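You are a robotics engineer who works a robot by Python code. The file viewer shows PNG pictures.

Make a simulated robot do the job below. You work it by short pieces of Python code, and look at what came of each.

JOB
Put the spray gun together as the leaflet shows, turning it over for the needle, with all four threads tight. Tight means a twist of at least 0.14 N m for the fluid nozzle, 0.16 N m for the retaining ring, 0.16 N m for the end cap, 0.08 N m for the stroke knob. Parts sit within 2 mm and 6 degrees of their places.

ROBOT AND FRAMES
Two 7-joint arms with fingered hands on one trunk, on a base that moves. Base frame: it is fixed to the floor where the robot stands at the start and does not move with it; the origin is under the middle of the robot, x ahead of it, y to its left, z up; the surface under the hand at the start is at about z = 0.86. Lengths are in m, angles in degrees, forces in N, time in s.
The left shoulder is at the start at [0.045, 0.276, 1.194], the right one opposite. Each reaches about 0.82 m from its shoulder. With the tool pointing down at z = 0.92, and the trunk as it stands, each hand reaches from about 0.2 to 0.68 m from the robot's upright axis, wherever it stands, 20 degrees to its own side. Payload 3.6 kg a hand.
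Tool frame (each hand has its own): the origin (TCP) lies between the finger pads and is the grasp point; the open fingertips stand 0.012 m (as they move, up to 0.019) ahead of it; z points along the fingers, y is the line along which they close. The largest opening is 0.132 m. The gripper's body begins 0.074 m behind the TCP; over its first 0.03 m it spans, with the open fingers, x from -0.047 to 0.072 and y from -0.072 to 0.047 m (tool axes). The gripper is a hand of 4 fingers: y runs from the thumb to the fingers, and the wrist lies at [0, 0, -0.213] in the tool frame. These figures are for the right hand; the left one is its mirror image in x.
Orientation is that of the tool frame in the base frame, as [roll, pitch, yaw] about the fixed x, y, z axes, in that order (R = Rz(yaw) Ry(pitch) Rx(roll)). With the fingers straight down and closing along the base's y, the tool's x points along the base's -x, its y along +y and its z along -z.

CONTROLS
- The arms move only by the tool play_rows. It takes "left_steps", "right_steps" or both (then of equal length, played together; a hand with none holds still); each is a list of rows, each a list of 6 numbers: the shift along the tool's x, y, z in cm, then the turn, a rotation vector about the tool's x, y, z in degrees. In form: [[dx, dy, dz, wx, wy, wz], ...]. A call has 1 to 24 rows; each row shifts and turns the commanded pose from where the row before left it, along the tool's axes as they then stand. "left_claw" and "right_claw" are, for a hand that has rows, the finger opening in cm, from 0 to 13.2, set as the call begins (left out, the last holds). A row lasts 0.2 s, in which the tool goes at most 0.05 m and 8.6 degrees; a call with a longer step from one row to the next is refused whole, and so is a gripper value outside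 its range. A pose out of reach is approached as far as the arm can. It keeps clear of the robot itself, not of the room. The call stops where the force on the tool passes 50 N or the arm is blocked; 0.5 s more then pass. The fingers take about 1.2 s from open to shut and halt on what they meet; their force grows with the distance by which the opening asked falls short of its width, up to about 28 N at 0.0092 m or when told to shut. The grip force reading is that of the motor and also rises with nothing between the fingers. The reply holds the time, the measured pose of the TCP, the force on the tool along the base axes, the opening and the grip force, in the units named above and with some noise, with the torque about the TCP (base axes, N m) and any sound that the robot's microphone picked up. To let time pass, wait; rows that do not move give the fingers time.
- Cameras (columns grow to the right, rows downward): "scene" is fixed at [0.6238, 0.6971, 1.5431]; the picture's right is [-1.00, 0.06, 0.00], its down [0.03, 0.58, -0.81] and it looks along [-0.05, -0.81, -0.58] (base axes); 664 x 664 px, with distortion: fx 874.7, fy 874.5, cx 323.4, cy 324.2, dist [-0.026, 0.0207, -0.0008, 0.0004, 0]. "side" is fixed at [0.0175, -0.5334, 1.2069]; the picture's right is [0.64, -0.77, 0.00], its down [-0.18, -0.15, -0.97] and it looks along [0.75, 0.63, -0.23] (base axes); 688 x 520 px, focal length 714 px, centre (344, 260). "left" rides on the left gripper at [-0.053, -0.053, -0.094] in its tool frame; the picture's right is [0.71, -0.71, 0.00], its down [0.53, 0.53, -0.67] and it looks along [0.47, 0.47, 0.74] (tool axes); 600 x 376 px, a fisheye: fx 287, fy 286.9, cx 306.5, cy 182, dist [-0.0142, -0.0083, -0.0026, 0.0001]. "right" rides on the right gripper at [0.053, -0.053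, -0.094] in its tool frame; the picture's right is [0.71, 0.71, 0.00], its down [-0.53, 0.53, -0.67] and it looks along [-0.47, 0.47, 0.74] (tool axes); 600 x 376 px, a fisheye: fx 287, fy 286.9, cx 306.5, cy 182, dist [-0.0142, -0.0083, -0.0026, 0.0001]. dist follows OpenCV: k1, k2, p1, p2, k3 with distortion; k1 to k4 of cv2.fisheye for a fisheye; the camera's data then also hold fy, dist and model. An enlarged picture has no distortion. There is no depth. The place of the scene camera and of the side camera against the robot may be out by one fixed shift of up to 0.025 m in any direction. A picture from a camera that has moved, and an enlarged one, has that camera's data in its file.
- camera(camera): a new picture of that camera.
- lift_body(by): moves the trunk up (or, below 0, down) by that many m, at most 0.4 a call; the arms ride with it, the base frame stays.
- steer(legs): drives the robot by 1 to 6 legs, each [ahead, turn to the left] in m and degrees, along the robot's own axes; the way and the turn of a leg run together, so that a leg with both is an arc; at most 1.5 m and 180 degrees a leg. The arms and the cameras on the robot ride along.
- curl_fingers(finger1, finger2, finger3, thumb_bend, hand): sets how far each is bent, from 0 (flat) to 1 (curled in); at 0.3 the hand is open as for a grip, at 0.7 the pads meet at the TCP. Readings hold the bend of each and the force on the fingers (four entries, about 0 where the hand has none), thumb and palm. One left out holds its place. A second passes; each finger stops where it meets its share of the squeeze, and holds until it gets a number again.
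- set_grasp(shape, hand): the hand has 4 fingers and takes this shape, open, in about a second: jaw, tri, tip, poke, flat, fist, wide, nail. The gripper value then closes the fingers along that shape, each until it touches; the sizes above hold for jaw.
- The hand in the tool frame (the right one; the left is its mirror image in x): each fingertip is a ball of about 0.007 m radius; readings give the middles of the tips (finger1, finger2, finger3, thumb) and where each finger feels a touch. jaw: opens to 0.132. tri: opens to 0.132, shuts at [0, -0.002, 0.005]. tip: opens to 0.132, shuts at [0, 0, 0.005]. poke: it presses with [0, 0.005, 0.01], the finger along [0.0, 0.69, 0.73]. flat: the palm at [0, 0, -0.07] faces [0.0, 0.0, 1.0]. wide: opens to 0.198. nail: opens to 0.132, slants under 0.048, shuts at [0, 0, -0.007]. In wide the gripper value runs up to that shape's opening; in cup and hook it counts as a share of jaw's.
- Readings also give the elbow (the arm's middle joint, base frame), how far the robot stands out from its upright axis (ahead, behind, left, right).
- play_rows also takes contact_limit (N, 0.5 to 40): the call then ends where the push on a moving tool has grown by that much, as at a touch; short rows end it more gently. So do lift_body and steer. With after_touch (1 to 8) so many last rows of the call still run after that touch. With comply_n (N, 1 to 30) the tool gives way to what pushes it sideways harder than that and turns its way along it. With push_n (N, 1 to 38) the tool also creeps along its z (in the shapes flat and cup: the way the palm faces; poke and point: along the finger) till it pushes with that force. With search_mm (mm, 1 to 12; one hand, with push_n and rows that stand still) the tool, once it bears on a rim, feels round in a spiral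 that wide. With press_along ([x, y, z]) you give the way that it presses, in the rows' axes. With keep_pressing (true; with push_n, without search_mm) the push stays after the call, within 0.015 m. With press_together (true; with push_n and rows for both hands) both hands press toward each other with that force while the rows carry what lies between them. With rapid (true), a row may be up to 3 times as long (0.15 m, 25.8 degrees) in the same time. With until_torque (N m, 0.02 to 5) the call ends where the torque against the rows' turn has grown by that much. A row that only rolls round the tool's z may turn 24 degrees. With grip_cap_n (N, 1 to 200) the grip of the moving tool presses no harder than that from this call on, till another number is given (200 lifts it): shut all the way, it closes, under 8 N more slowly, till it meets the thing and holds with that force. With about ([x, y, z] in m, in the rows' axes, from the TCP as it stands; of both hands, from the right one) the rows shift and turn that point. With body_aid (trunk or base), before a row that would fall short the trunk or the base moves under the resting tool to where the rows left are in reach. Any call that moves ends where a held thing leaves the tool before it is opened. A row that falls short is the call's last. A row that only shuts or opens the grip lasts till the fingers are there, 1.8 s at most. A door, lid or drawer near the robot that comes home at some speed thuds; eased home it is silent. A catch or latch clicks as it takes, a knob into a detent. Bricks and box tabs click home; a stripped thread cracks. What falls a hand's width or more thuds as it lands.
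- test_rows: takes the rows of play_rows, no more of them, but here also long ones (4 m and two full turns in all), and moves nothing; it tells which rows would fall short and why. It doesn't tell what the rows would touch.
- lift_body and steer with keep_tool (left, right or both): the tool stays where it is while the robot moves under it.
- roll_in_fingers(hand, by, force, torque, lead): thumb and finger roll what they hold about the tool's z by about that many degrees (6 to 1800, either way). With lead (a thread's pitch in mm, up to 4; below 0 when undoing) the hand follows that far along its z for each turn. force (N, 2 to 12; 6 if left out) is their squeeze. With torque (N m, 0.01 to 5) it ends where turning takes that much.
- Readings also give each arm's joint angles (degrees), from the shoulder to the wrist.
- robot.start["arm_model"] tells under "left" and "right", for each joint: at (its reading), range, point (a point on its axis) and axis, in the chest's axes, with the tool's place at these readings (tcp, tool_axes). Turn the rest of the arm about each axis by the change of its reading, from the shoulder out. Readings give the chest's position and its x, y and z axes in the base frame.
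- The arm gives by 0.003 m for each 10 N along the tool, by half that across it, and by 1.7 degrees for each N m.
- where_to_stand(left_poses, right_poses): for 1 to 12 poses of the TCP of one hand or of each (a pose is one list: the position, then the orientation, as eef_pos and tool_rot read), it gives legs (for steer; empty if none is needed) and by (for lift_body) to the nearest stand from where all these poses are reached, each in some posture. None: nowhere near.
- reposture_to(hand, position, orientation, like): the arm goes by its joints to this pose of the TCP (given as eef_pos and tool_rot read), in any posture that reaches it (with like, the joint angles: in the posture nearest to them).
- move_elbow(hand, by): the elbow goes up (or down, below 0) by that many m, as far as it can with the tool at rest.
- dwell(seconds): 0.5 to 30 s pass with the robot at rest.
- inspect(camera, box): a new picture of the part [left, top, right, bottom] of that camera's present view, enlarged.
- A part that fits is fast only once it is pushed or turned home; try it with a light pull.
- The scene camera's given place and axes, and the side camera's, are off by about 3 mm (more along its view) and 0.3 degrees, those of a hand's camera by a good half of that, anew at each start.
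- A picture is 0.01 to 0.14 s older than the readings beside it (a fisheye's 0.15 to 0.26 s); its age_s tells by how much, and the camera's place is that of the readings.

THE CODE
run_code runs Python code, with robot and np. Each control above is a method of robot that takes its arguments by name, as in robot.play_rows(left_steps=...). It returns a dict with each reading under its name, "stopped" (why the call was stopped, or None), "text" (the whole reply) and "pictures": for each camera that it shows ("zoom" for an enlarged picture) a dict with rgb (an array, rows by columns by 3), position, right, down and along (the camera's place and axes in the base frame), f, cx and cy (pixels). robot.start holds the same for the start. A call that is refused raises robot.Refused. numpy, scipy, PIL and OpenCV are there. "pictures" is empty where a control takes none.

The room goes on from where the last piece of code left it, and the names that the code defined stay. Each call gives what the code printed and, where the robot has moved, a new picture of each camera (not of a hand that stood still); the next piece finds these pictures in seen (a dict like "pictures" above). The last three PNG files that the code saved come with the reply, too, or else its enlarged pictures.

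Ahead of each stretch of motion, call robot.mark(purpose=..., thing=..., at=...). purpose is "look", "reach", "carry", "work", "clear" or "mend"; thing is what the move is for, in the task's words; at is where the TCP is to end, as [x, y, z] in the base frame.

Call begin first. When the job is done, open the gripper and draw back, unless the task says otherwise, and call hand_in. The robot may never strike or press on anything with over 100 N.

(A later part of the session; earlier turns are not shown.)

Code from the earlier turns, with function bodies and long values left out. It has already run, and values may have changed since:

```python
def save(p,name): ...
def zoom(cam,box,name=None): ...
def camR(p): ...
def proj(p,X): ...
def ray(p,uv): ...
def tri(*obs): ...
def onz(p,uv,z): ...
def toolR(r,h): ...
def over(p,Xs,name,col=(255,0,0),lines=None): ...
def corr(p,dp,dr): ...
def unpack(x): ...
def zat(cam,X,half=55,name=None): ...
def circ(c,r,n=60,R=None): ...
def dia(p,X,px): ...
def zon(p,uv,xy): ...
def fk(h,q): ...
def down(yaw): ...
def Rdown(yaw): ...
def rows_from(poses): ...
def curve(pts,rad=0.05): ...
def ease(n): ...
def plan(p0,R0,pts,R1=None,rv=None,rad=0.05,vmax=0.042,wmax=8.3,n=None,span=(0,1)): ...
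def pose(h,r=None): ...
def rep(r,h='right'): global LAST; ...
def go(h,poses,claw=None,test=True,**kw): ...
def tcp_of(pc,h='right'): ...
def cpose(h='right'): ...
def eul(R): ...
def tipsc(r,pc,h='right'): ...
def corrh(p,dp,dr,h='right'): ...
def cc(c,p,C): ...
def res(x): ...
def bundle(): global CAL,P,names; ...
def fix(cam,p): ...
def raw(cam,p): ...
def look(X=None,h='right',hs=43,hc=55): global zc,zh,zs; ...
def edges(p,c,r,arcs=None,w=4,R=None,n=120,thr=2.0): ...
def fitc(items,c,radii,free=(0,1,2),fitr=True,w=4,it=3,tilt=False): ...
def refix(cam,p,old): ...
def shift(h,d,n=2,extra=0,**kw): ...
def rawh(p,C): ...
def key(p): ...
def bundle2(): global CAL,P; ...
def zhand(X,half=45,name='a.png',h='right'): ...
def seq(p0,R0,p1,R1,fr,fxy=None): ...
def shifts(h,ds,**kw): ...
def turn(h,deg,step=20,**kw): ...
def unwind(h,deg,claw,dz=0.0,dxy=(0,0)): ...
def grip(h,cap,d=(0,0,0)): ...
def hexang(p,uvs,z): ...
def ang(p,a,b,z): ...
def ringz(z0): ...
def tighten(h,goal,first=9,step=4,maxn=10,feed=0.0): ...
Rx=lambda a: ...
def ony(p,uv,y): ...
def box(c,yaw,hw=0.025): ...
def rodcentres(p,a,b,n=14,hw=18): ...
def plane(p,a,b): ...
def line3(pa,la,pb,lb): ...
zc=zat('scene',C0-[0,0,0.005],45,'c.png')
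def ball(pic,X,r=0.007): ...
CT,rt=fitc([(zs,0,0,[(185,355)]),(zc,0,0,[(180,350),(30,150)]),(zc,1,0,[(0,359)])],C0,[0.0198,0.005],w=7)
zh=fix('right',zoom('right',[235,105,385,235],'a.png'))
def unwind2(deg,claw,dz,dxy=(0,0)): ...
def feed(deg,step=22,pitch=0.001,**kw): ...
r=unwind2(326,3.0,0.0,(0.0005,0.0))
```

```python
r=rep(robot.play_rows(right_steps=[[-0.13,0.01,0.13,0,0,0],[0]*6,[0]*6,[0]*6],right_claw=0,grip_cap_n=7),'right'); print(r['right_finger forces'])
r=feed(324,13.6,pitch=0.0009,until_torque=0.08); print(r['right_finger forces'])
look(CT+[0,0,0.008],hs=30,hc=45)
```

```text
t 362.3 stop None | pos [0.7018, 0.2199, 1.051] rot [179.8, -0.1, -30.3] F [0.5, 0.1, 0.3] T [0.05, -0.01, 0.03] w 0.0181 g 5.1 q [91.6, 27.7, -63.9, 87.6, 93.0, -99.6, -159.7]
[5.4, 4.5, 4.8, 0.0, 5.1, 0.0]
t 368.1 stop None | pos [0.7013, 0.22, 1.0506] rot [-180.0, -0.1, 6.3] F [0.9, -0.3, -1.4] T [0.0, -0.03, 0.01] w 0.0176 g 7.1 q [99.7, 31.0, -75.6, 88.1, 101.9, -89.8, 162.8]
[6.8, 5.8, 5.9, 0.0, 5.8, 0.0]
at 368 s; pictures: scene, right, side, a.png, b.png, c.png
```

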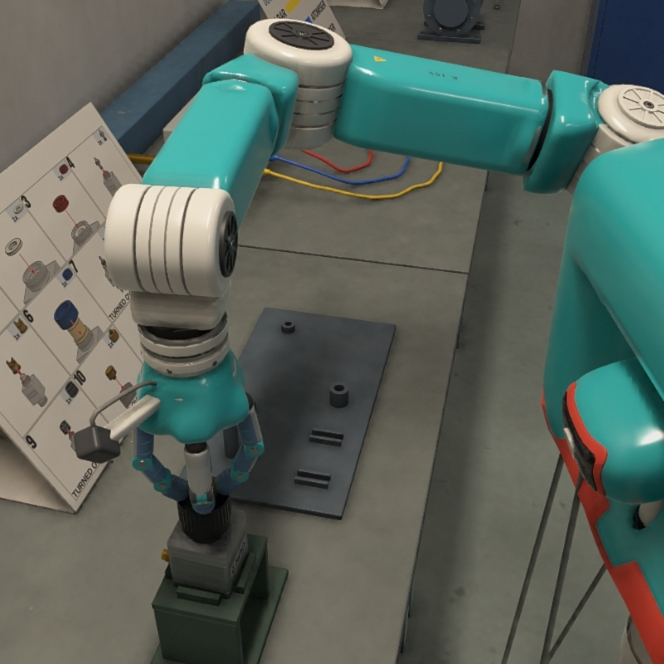

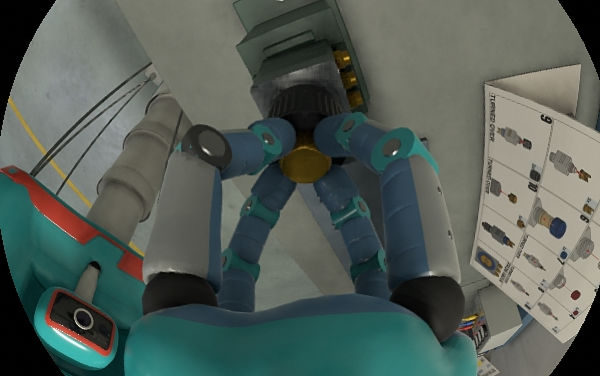

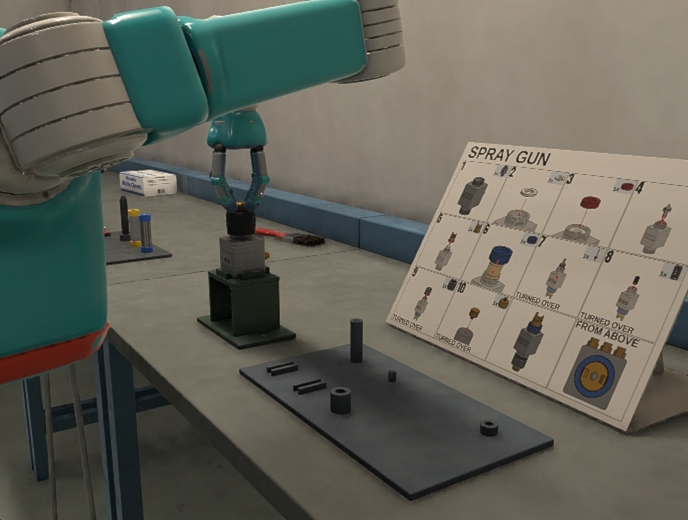

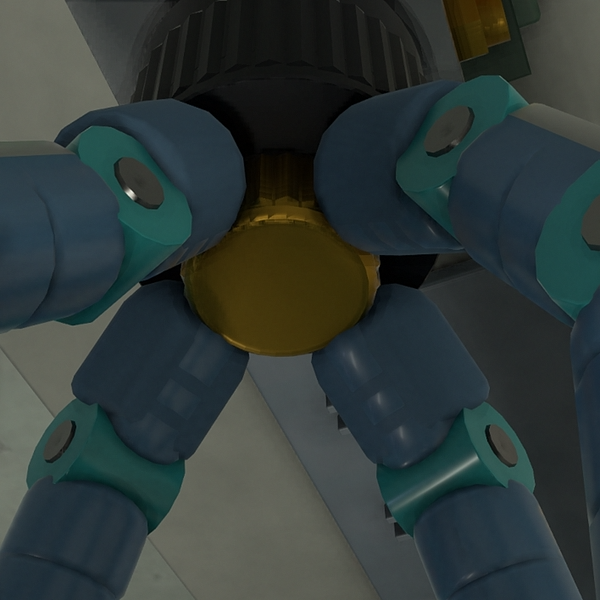

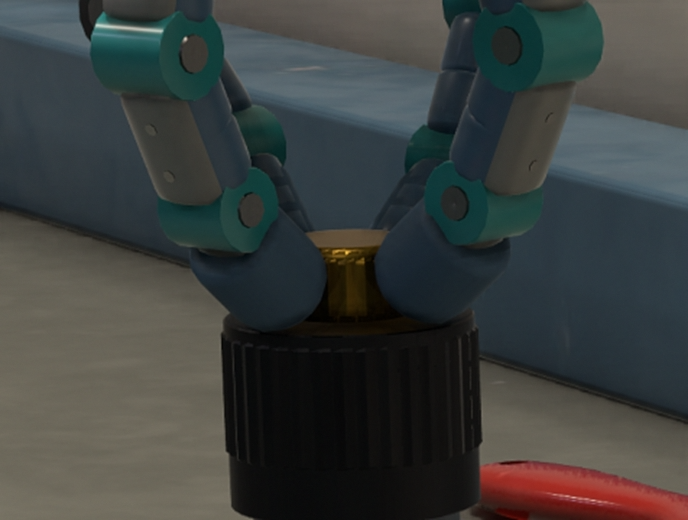

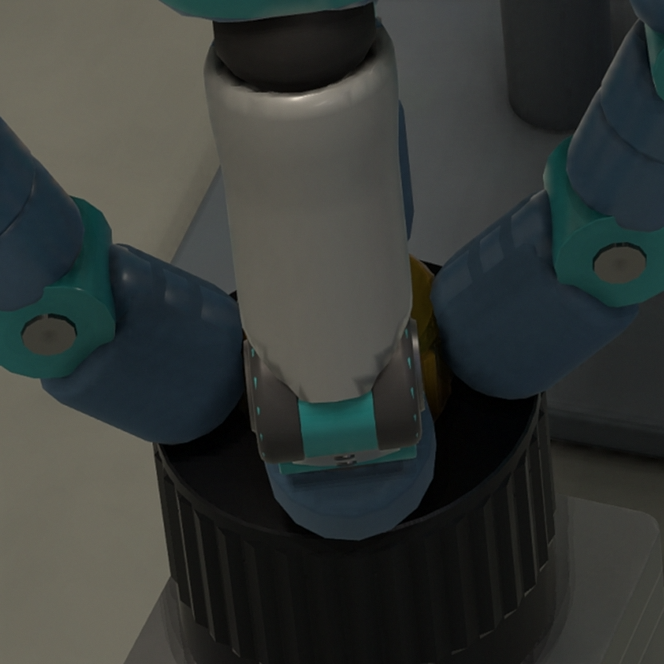

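```python
r=unwind2(236,3.0,0.0011,(0.0002,-0.0002))
look(CT+[0,0,0.008],hs=30,hc=45)
```

```text
t 371.6 stop None | pos [0.7011, 0.2188, 1.0537] rot [180.0, -0.1, -118.3] F [0.3, -0.5, -0.5] T [-0.02, 0.01, -0.03] w 0.03 g 0.0 q [93.8, 28.8, -66.6, 87.7, 95.6, -97.2, -71.9]
at 372 s; pictures: scene, right, side, a.png, b.png, c.png
```

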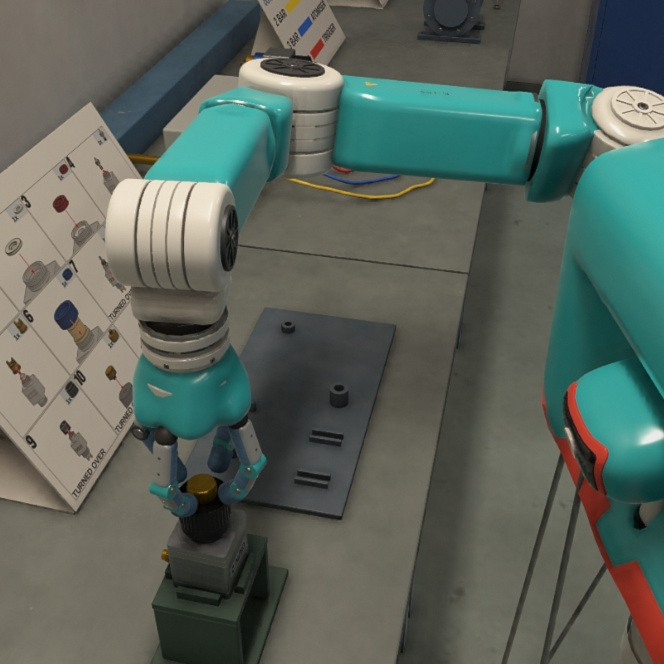

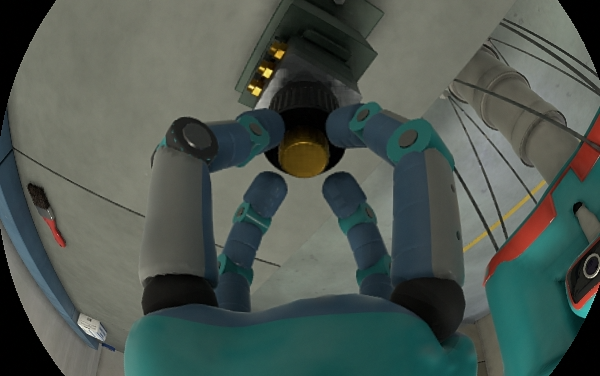

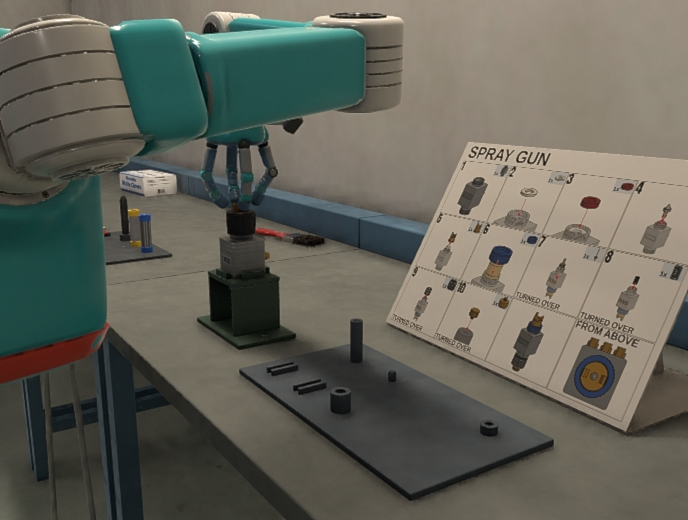

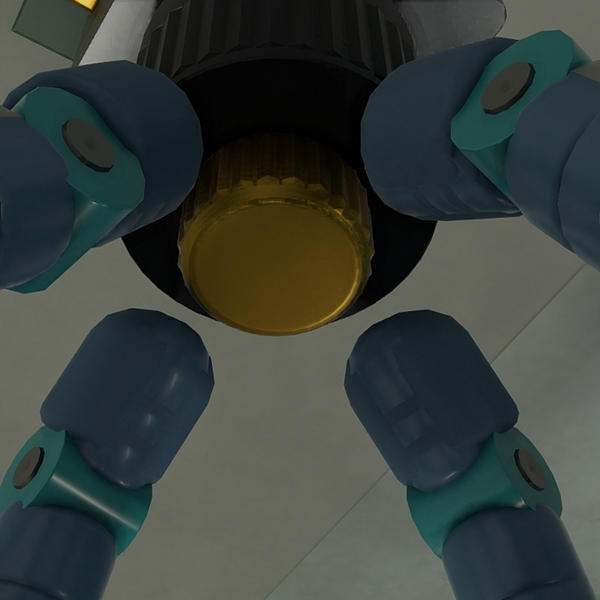

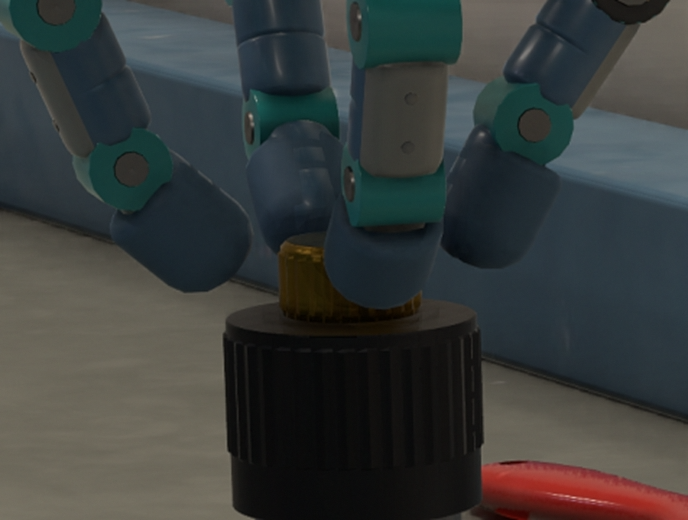

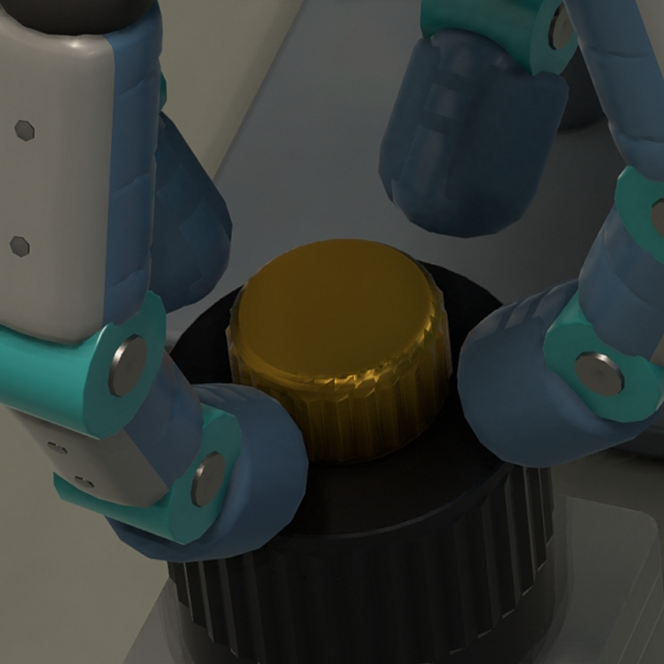

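```python
r=rep(robot.play_rows(right_steps=[[0.0,-0.07,0.26,0,0,0]],right_claw=3.0),'right')
r=rep(robot.play_rows(right_steps=[[0]*6]*4,right_claw=0,grip_cap_n=7),'right'); print(r['right_finger forces'])
rows=[[0,0,0.1*a/360,0,0,a] for a in [14]*7+[5]*17]
r=rep(robot.play_rows(right_steps=rows,until_torque=0.08),'right'); print(r['text'].split('clock')[0],r['right_finger forces'])
look(CT+[0,0,0.008],hs=30,hc=45)
```

```text
t 372.9 stop None | pos [0.7019, 0.2203, 1.0514] rot [180.0, -0.1, -118.3] F [-0.8, 0.1, -0.4] T [-0.01, -0.01, -0.01] w 0.03 g 0.0 q [93.5, 28.8, -66.7, 87.6, 95.3, -97.0, -72.0]
t 374.3 stop None | pos [0.7026, 0.2201, 1.0489] rot [180.0, -0.1, -118.3] F [0.7, -0.4, 0.5] T [-0.03, -0.02, -0.01] w 0.0175 g 7.3 q [93.4, 28.8, -66.8, 87.6, 95.2, -96.9, -72.0]
[6.6, 6.0, 6.8, 0.0, 7.0, 0.0]
t 377.5 stop stopped in row 13 (right hand): the torque grew by the amount asked; the commanded pose is now the measured one | pos [0.7035, 0.2198, 1.0487] rot [-179.8, 0.0, 119.3] F [-0.6, -0.9, 2.0] T [0.03, -0.01, 0.03] w 0.0176 g 6.7 q [95.8, 29.8, -70.3, 87.7, 97.9, -94.1, 50.2]
 [6.7, 6.2, 7.1, 0.1, 6.8, 0.1]
at 377 s; pictures: scene, right, side, a.png, b.png, c.png
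```

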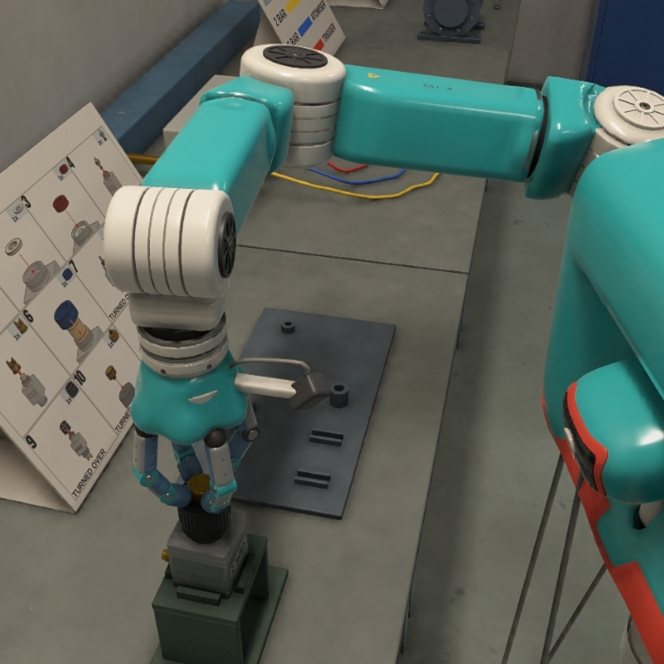

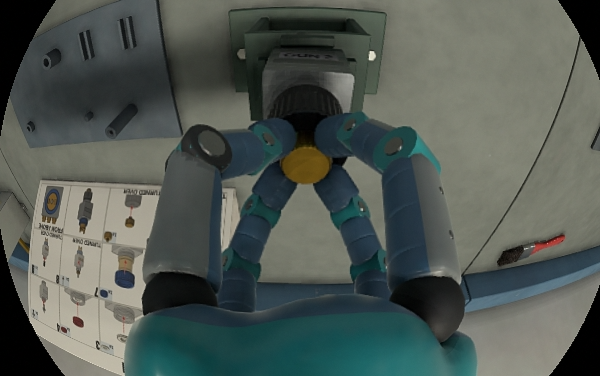

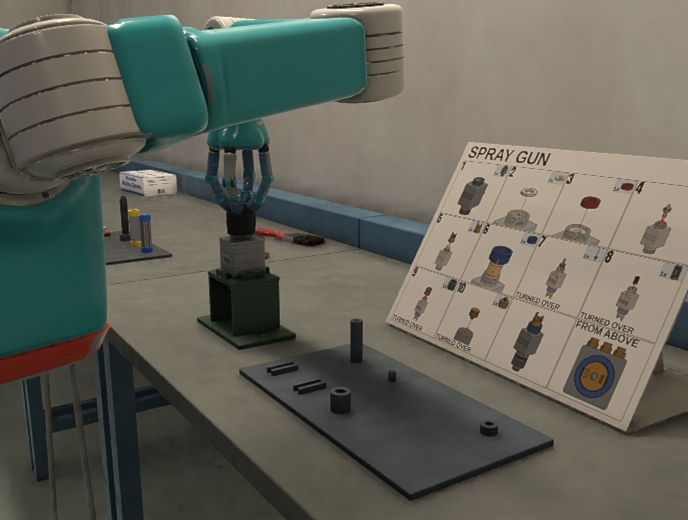

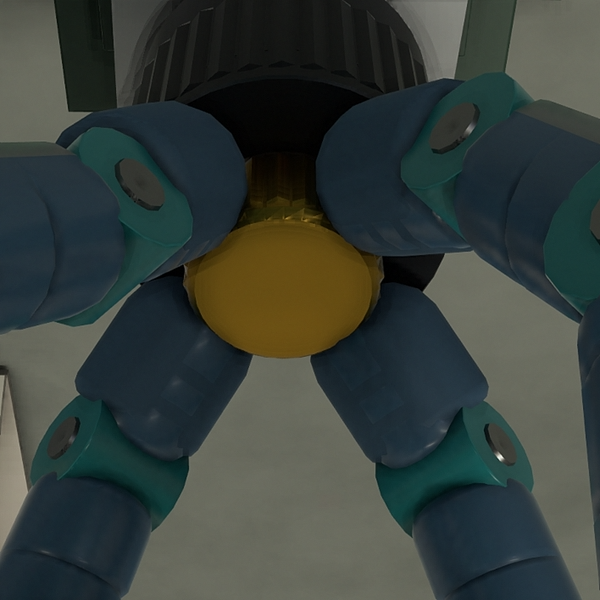

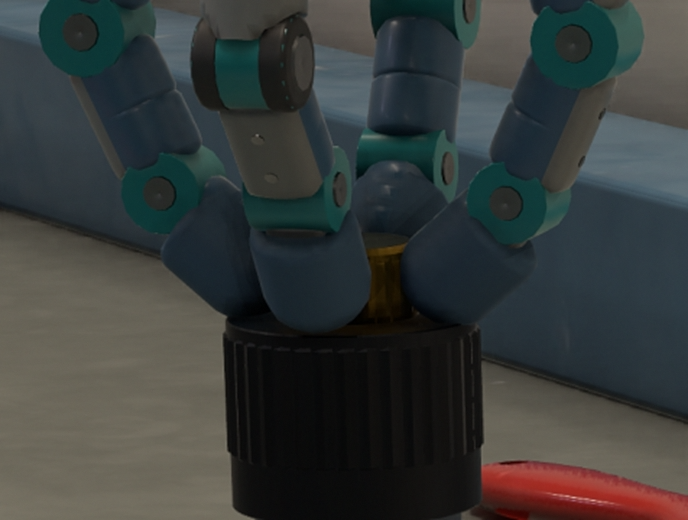

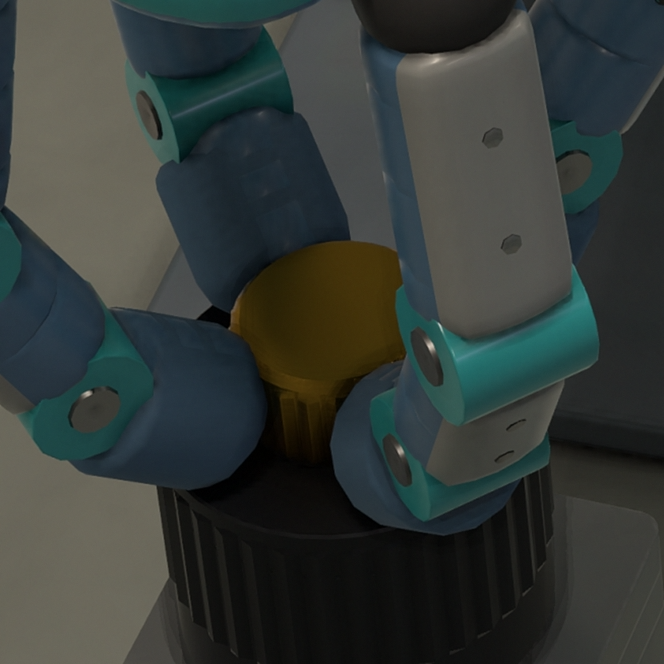

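```python
r=rep(robot.play_rows(right_steps=[[0,0,-0.12,0,0,0],[0,0,0,0,0,2.0],[0]*6,[0]*6]),'right'); print(r['text'].split('clock')[0],r['right_finger forces'])
look(CT+[0,0,0.008],hs=30,hc=45)
```

```text
t 379.4 stop None | pos [0.7031, 0.2191, 1.048] rot [-179.5, 0.1, 117.4] F [0.0, -0.4, -1.5] T [-0.03, 0.05, 0.1] w 0.0176 g 7.1 q [95.9, 29.8, -70.3, 87.5, 98.2, -94.3, 52.0]
 [5.5, 5.3, 5.8, 0.0, 5.7, 0.0]
at 379 s; pictures: scene, side, a.png, b.png, c.png
```

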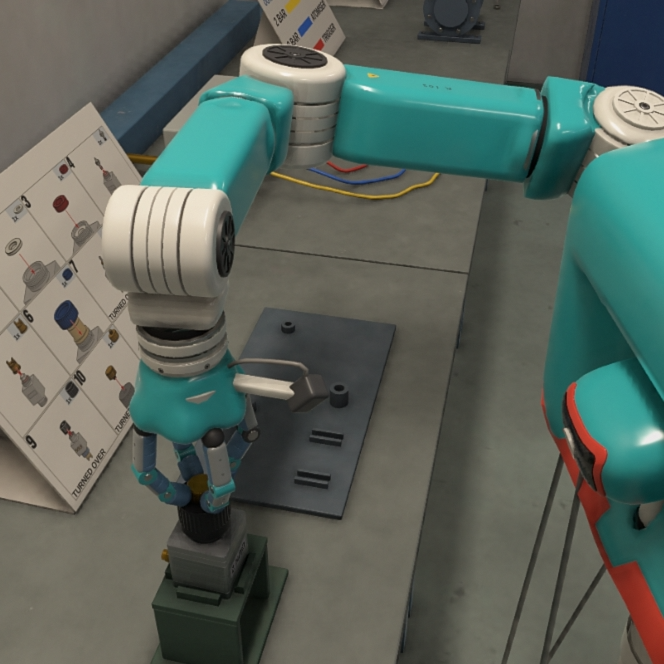

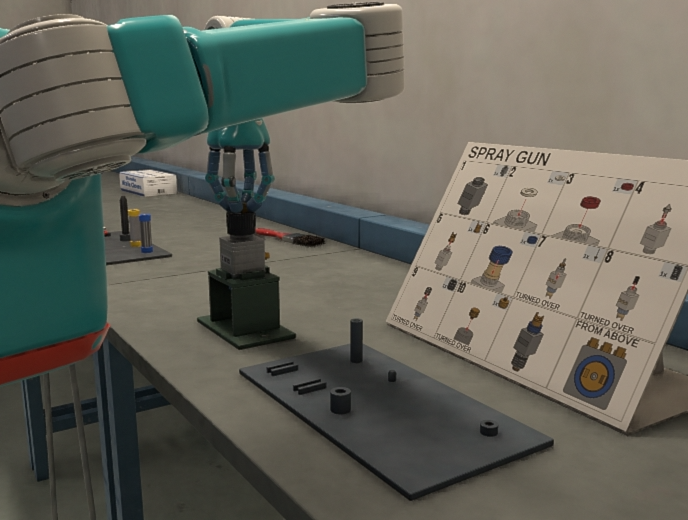

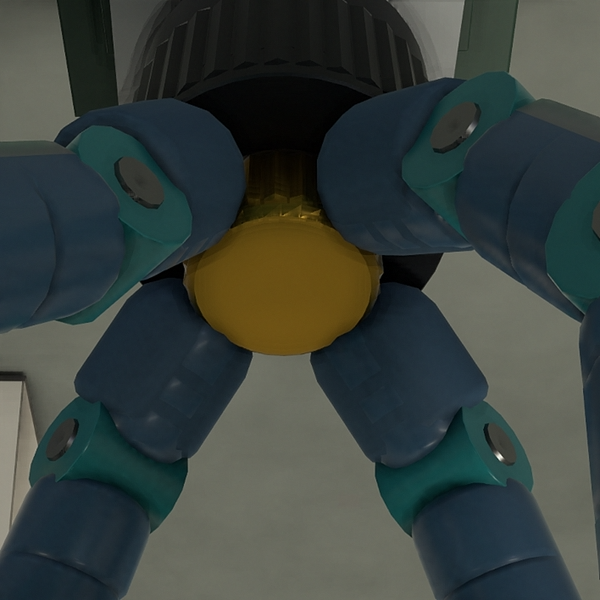

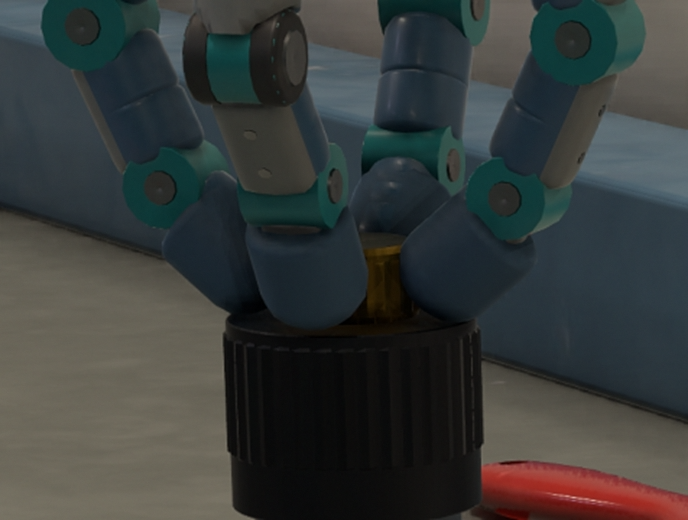

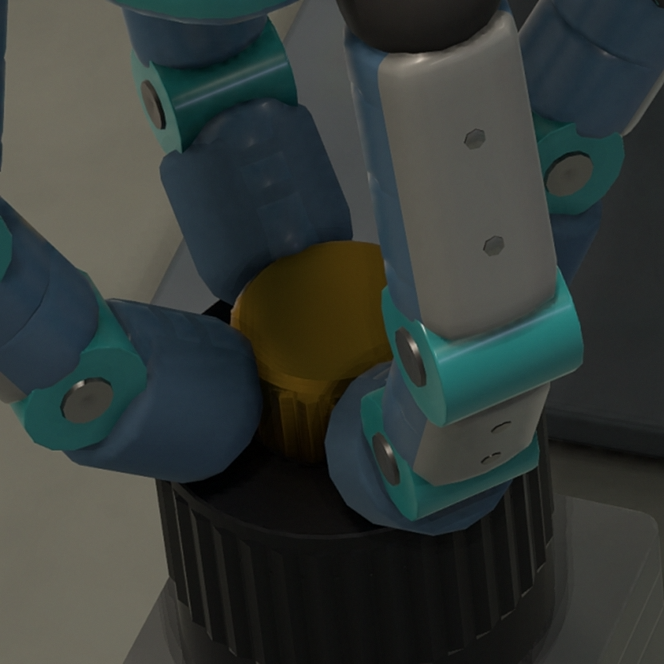

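```python
r=tighten('right',0.135,first=2.5,step=2.5,maxn=3); print(r['right_finger forces'])
look(CT+[0,0,0.008],hs=30,hc=45)
```

```text
t 380.5 stop None | pos [0.703, 0.2192, 1.0478] rot [-179.7, 0.1, 114.6] F [0.4, -0.3, -1.2] T [-0.01, 0.01, 0.09] w 0.0181 g 7.2 q [95.9, 29.8, -70.4, 87.6, 98.1, -94.2, 54.6]
t 381.6 stop None | pos [0.703, 0.2192, 1.0478] rot [-179.4, 0.0, 112.4] F [0.5, -0.6, -0.9] T [-0.03, 0.0, 0.11] w 0.0181 g 7.6 q [95.9, 29.7, -70.4, 87.5, 98.2, -94.2, 56.8]
t 382.7 stop None | pos [0.703, 0.2192, 1.0481] rot [-179.7, 0.1, 109.7] F [0.4, -0.8, -3.5] T [0.0, 0.03, 0.11] w 0.018 g 6.9 q [96.1, 29.8, -70.5, 87.7, 98.1, -94.1, 59.8]
[6.0, 5.6, 5.9, 0.1, 6.2, 0.1]
at 383 s; pictures: scene, right, side, a.png, b.png, c.png
```

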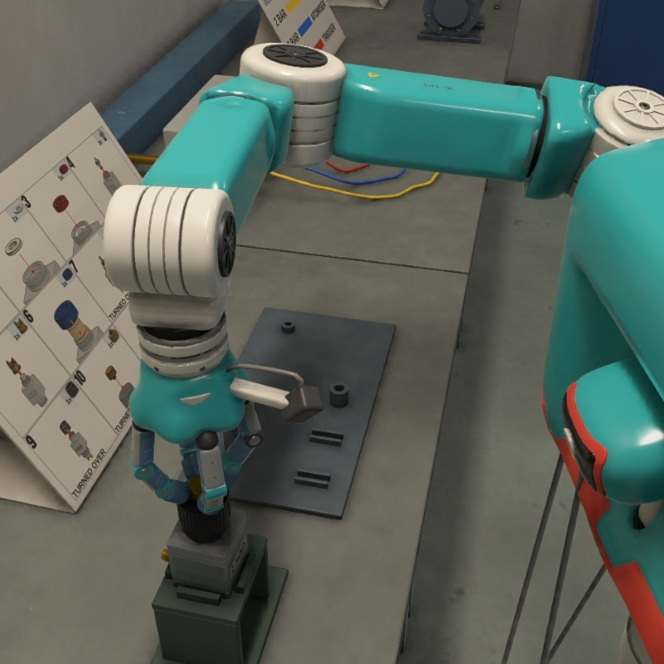

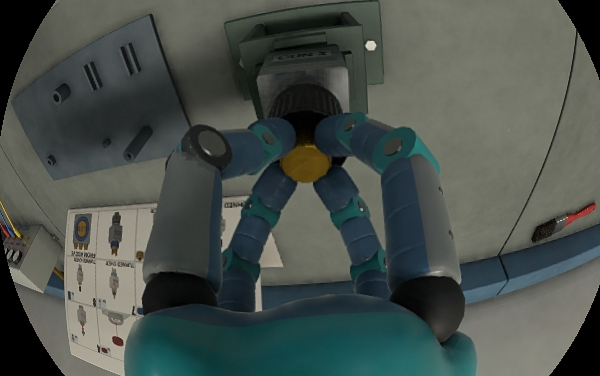

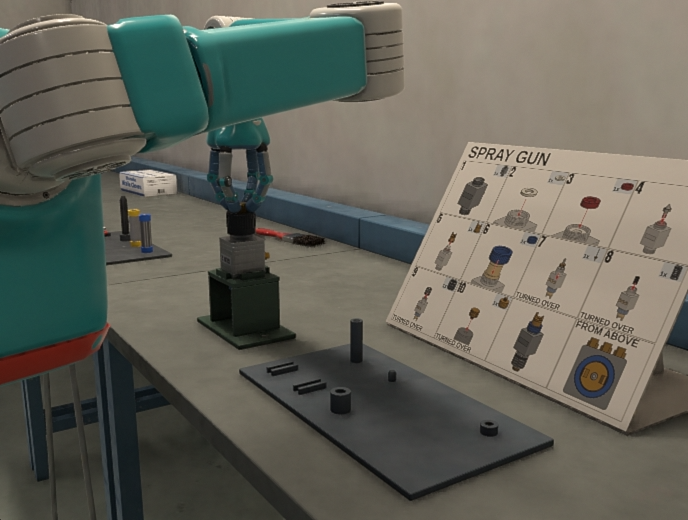

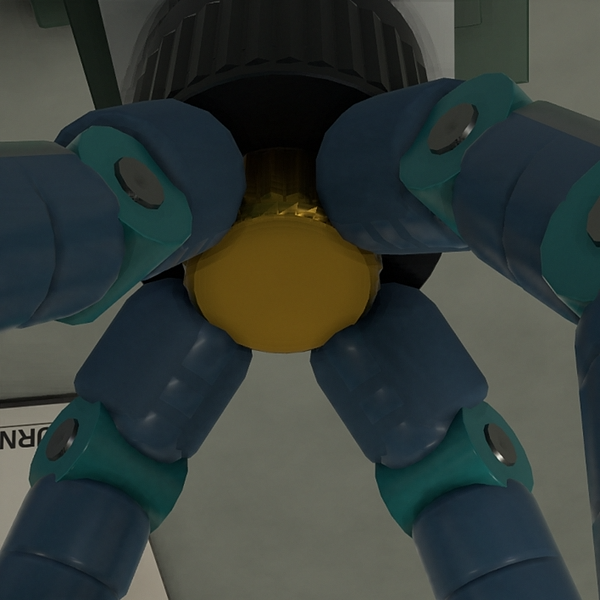

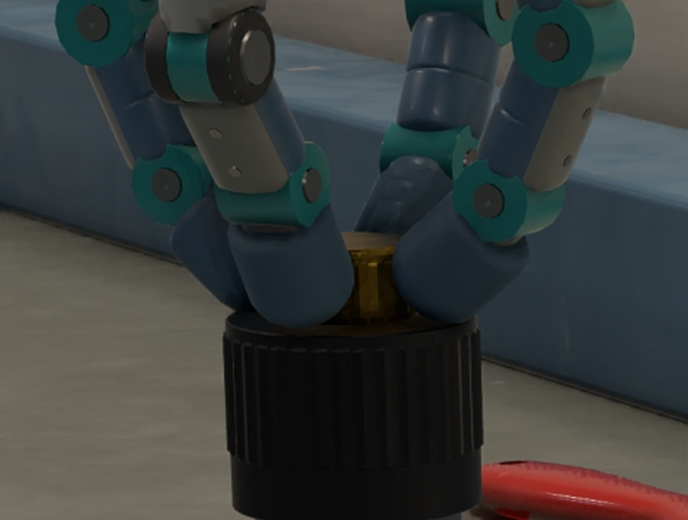

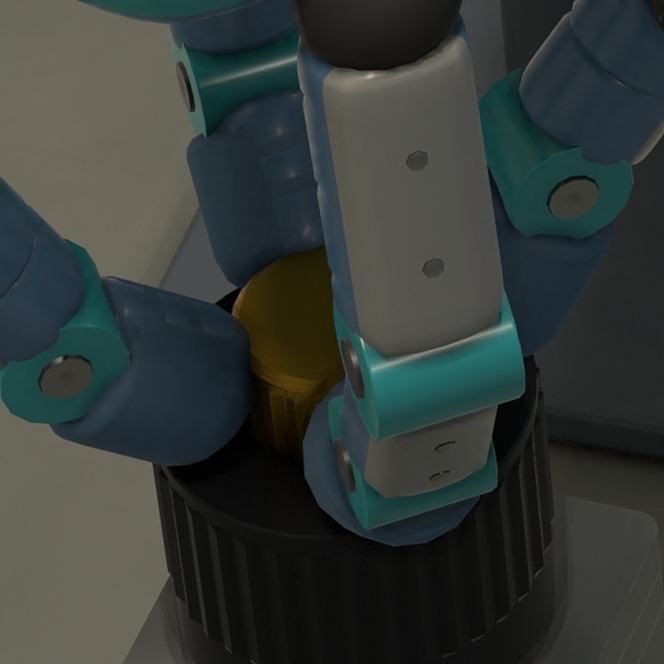

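```python
h_a=np.array(zh['rgb']).copy(); c_a=np.array(zc['rgb']).copy()
r=rep(robot.play_rows(right_steps=[[0,0,0.02,0,0,0],[0]*6,[0]*6],right_claw=0,grip_cap_n=11),'right'); print(r['right_finger forces'])
r=tighten('right',0.14,first=3,step=3,maxn=2); print(r['right_finger forces'])
look(CT+[0,0,0.008],hs=30,hc=45)
```

```text
t 383.8 stop None | pos [0.703, 0.2192, 1.0478] rot [-179.7, 0.1, 109.7] F [-0.2, -0.3, -1.6] T [0.03, 0.03, 0.09] w 0.0177 g 11.4 q [96.0, 29.8, -70.5, 87.7, 98.1, -94.1, 59.8]
[10.0, 9.0, 9.4, 0.1, 9.2, 0.1]
t 384.9 stop None | pos [0.7029, 0.2192, 1.0476] rot [-179.7, 0.2, 106.8] F [-1.1, 0.0, -2.0] T [0.0, -0.03, 0.12] w 0.0186 g 11.2 q [96.0, 29.8, -70.6, 87.6, 98.2, -94.1, 62.6]
t 386.0 stop None | pos [0.7028, 0.2192, 1.0476] rot [-179.5, 0.1, 104.0] F [0.0, -0.5, -0.5] T [0.02, -0.02, 0.15] w 0.0186 g 11.2 q [96.1, 29.8, -70.6, 87.5, 98.3, -94.1, 65.3]
[10.0, 9.0, 9.7, 0.0, 9.9, 0.0]
at 386 s; pictures: scene, right, side, a.png, b.png, c.png
```

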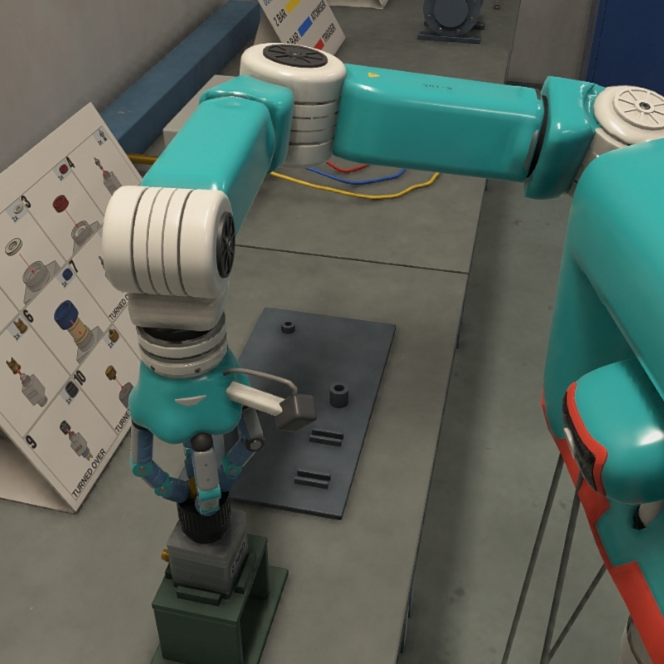

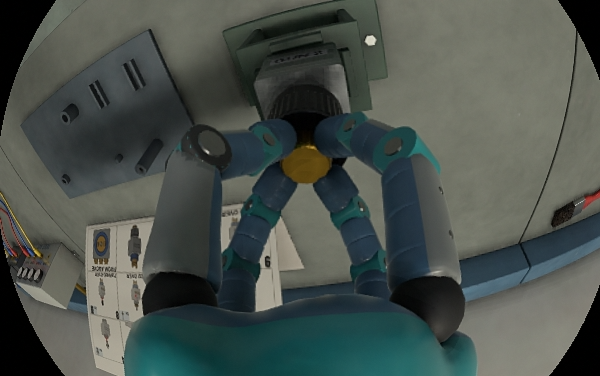

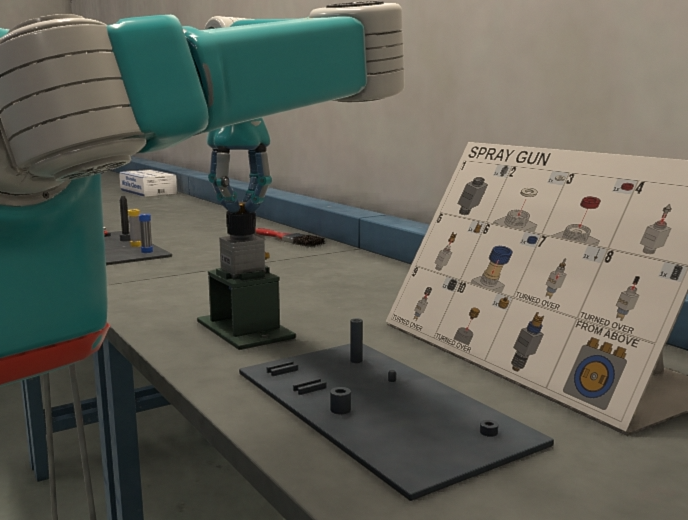

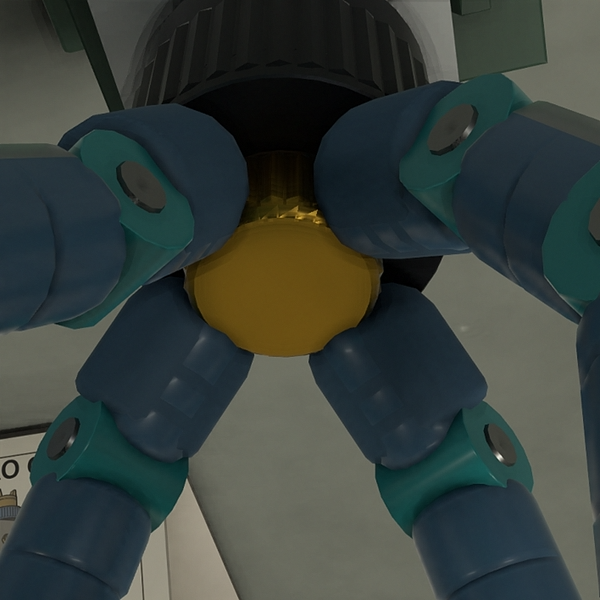

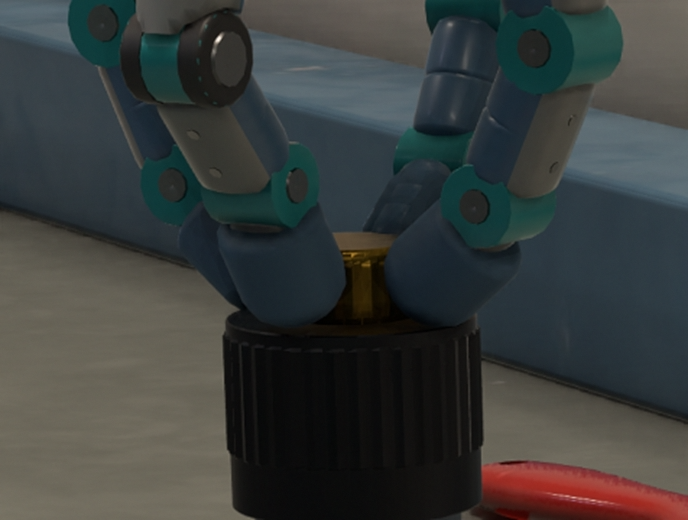

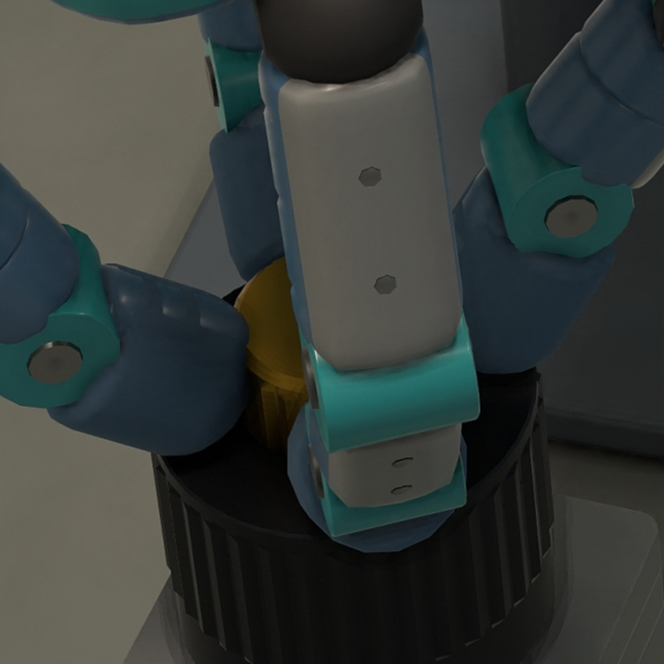

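```python
p,R=pose('right')
tgt=np.array([0.58,-0.06,1.12])
robot.mark(purpose='clear',thing='stroke knob',at=list(map(float,tgt)))
rep(robot.play_rows(right_steps=[[0,0,-0.05,0,0,0],[0,0,-0.1,0,0,0]],right_claw=5.5),'right')
p,R=pose('right')
poses=plan(p,R,[p+[0,0,0.065],tgt],rv=[0,0,-45],rad=0.04,span=(0.2,1))
r=go('right',poses)
G=np.array([0.7032,0.2210,0.985])
a=zat('side',G,70,'a.png'); b=zat('scene',G,95,'b.png'); c=zat('side',CT,25,'c.png')
```

```text
t 388.6 stop None | pos [0.7011, 0.2195, 1.0518] rot [-179.5, 0.0, 103.7] F [0.2, 0.3, 0.3] T [0.05, -0.01, -0.02] w 0.0554 g 0.1 q [96.2, 29.8, -70.5, 87.4, 98.5, -94.3, 65.4]
t 391.1 stop None | pos [0.5792, -0.0606, 1.1197] rot [-179.7, 0.3, 148.4] F [0.3, -0.3, 0.8] T [0.0, -0.03, 0.0] w 0.0554 g 0.0 q [79.8, 86.9, -47.3, 130.5, 116.3, -101.2, 9.7]
at 391 s; pictures: scene, right, side, a.png, b.png, c.png
```

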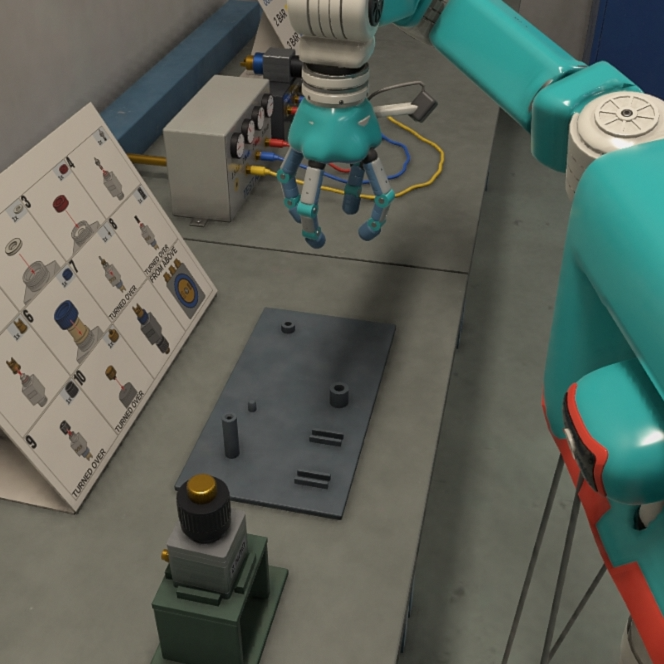

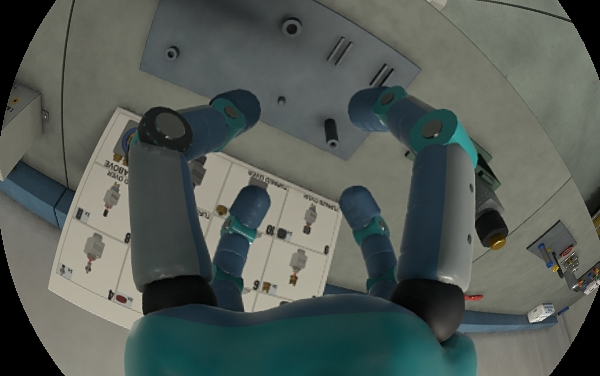

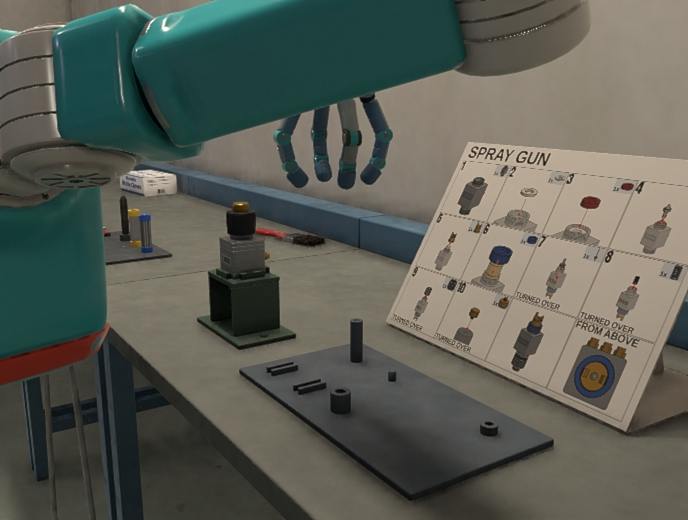

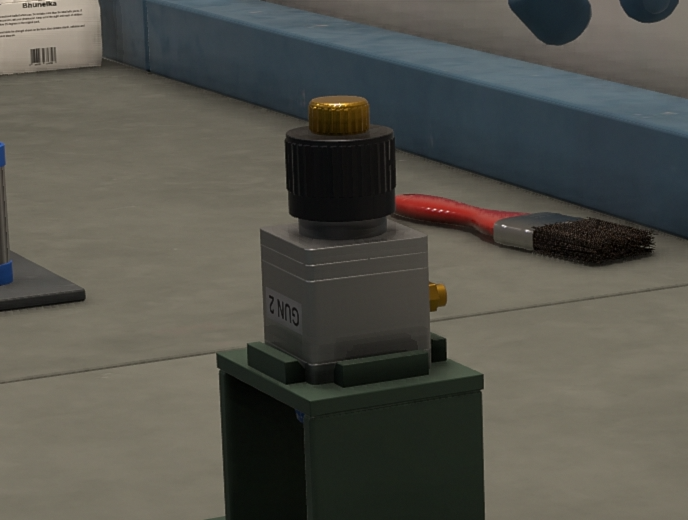

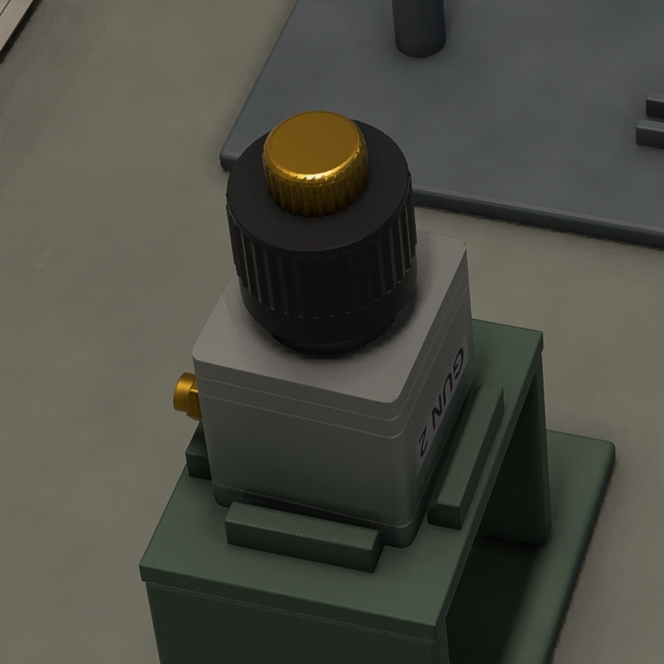

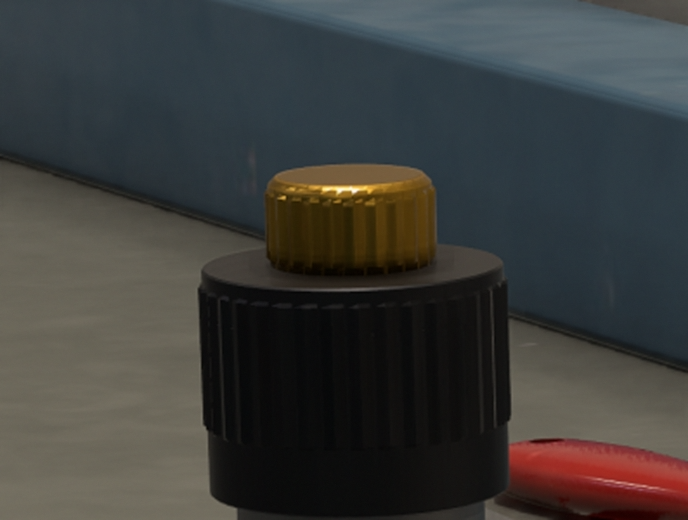

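```python
_=zoom('side',[440,285,640,425],'a.png')
_=zoom('scene',[115,240,225,370],'b.png')
_=zoom('side',[185,255,305,355],'c.png')
ck,rk=fitc([(c,0,0,[(200,340)]),(b,0,0,[(200,340)])],CT+[0,0,0.012],[0.01033],fitr=False,w=6); print(ck-CT)
```

```text
fit [ 702.93  221.58 1047.48] dia [20.66] n [14, 41] med 0.2 
[-0.0002  0.0003  0.0121]
at 391 s; pictures: a.png, b.png, c.png
```

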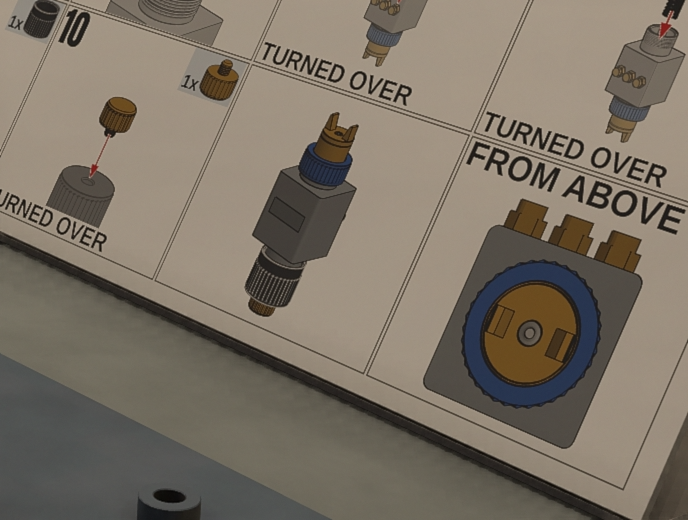

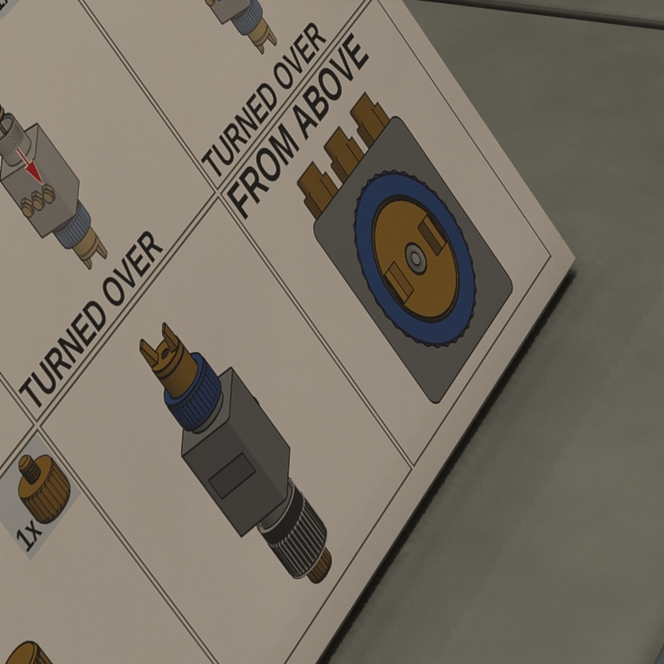

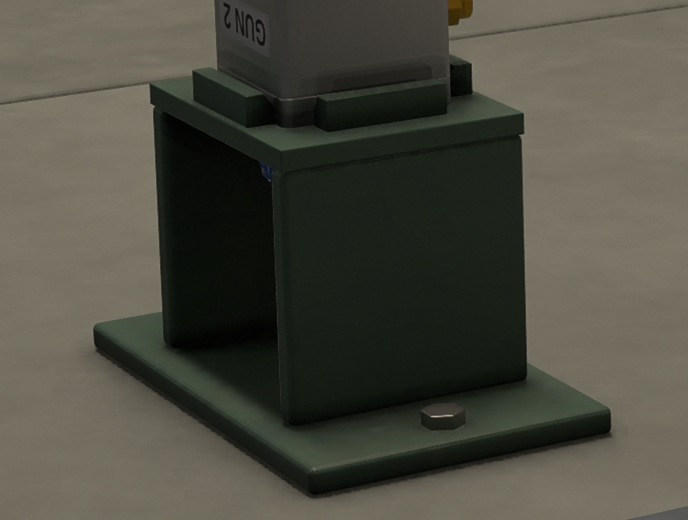

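Request:
hand_in()

```text
Handed in.
```

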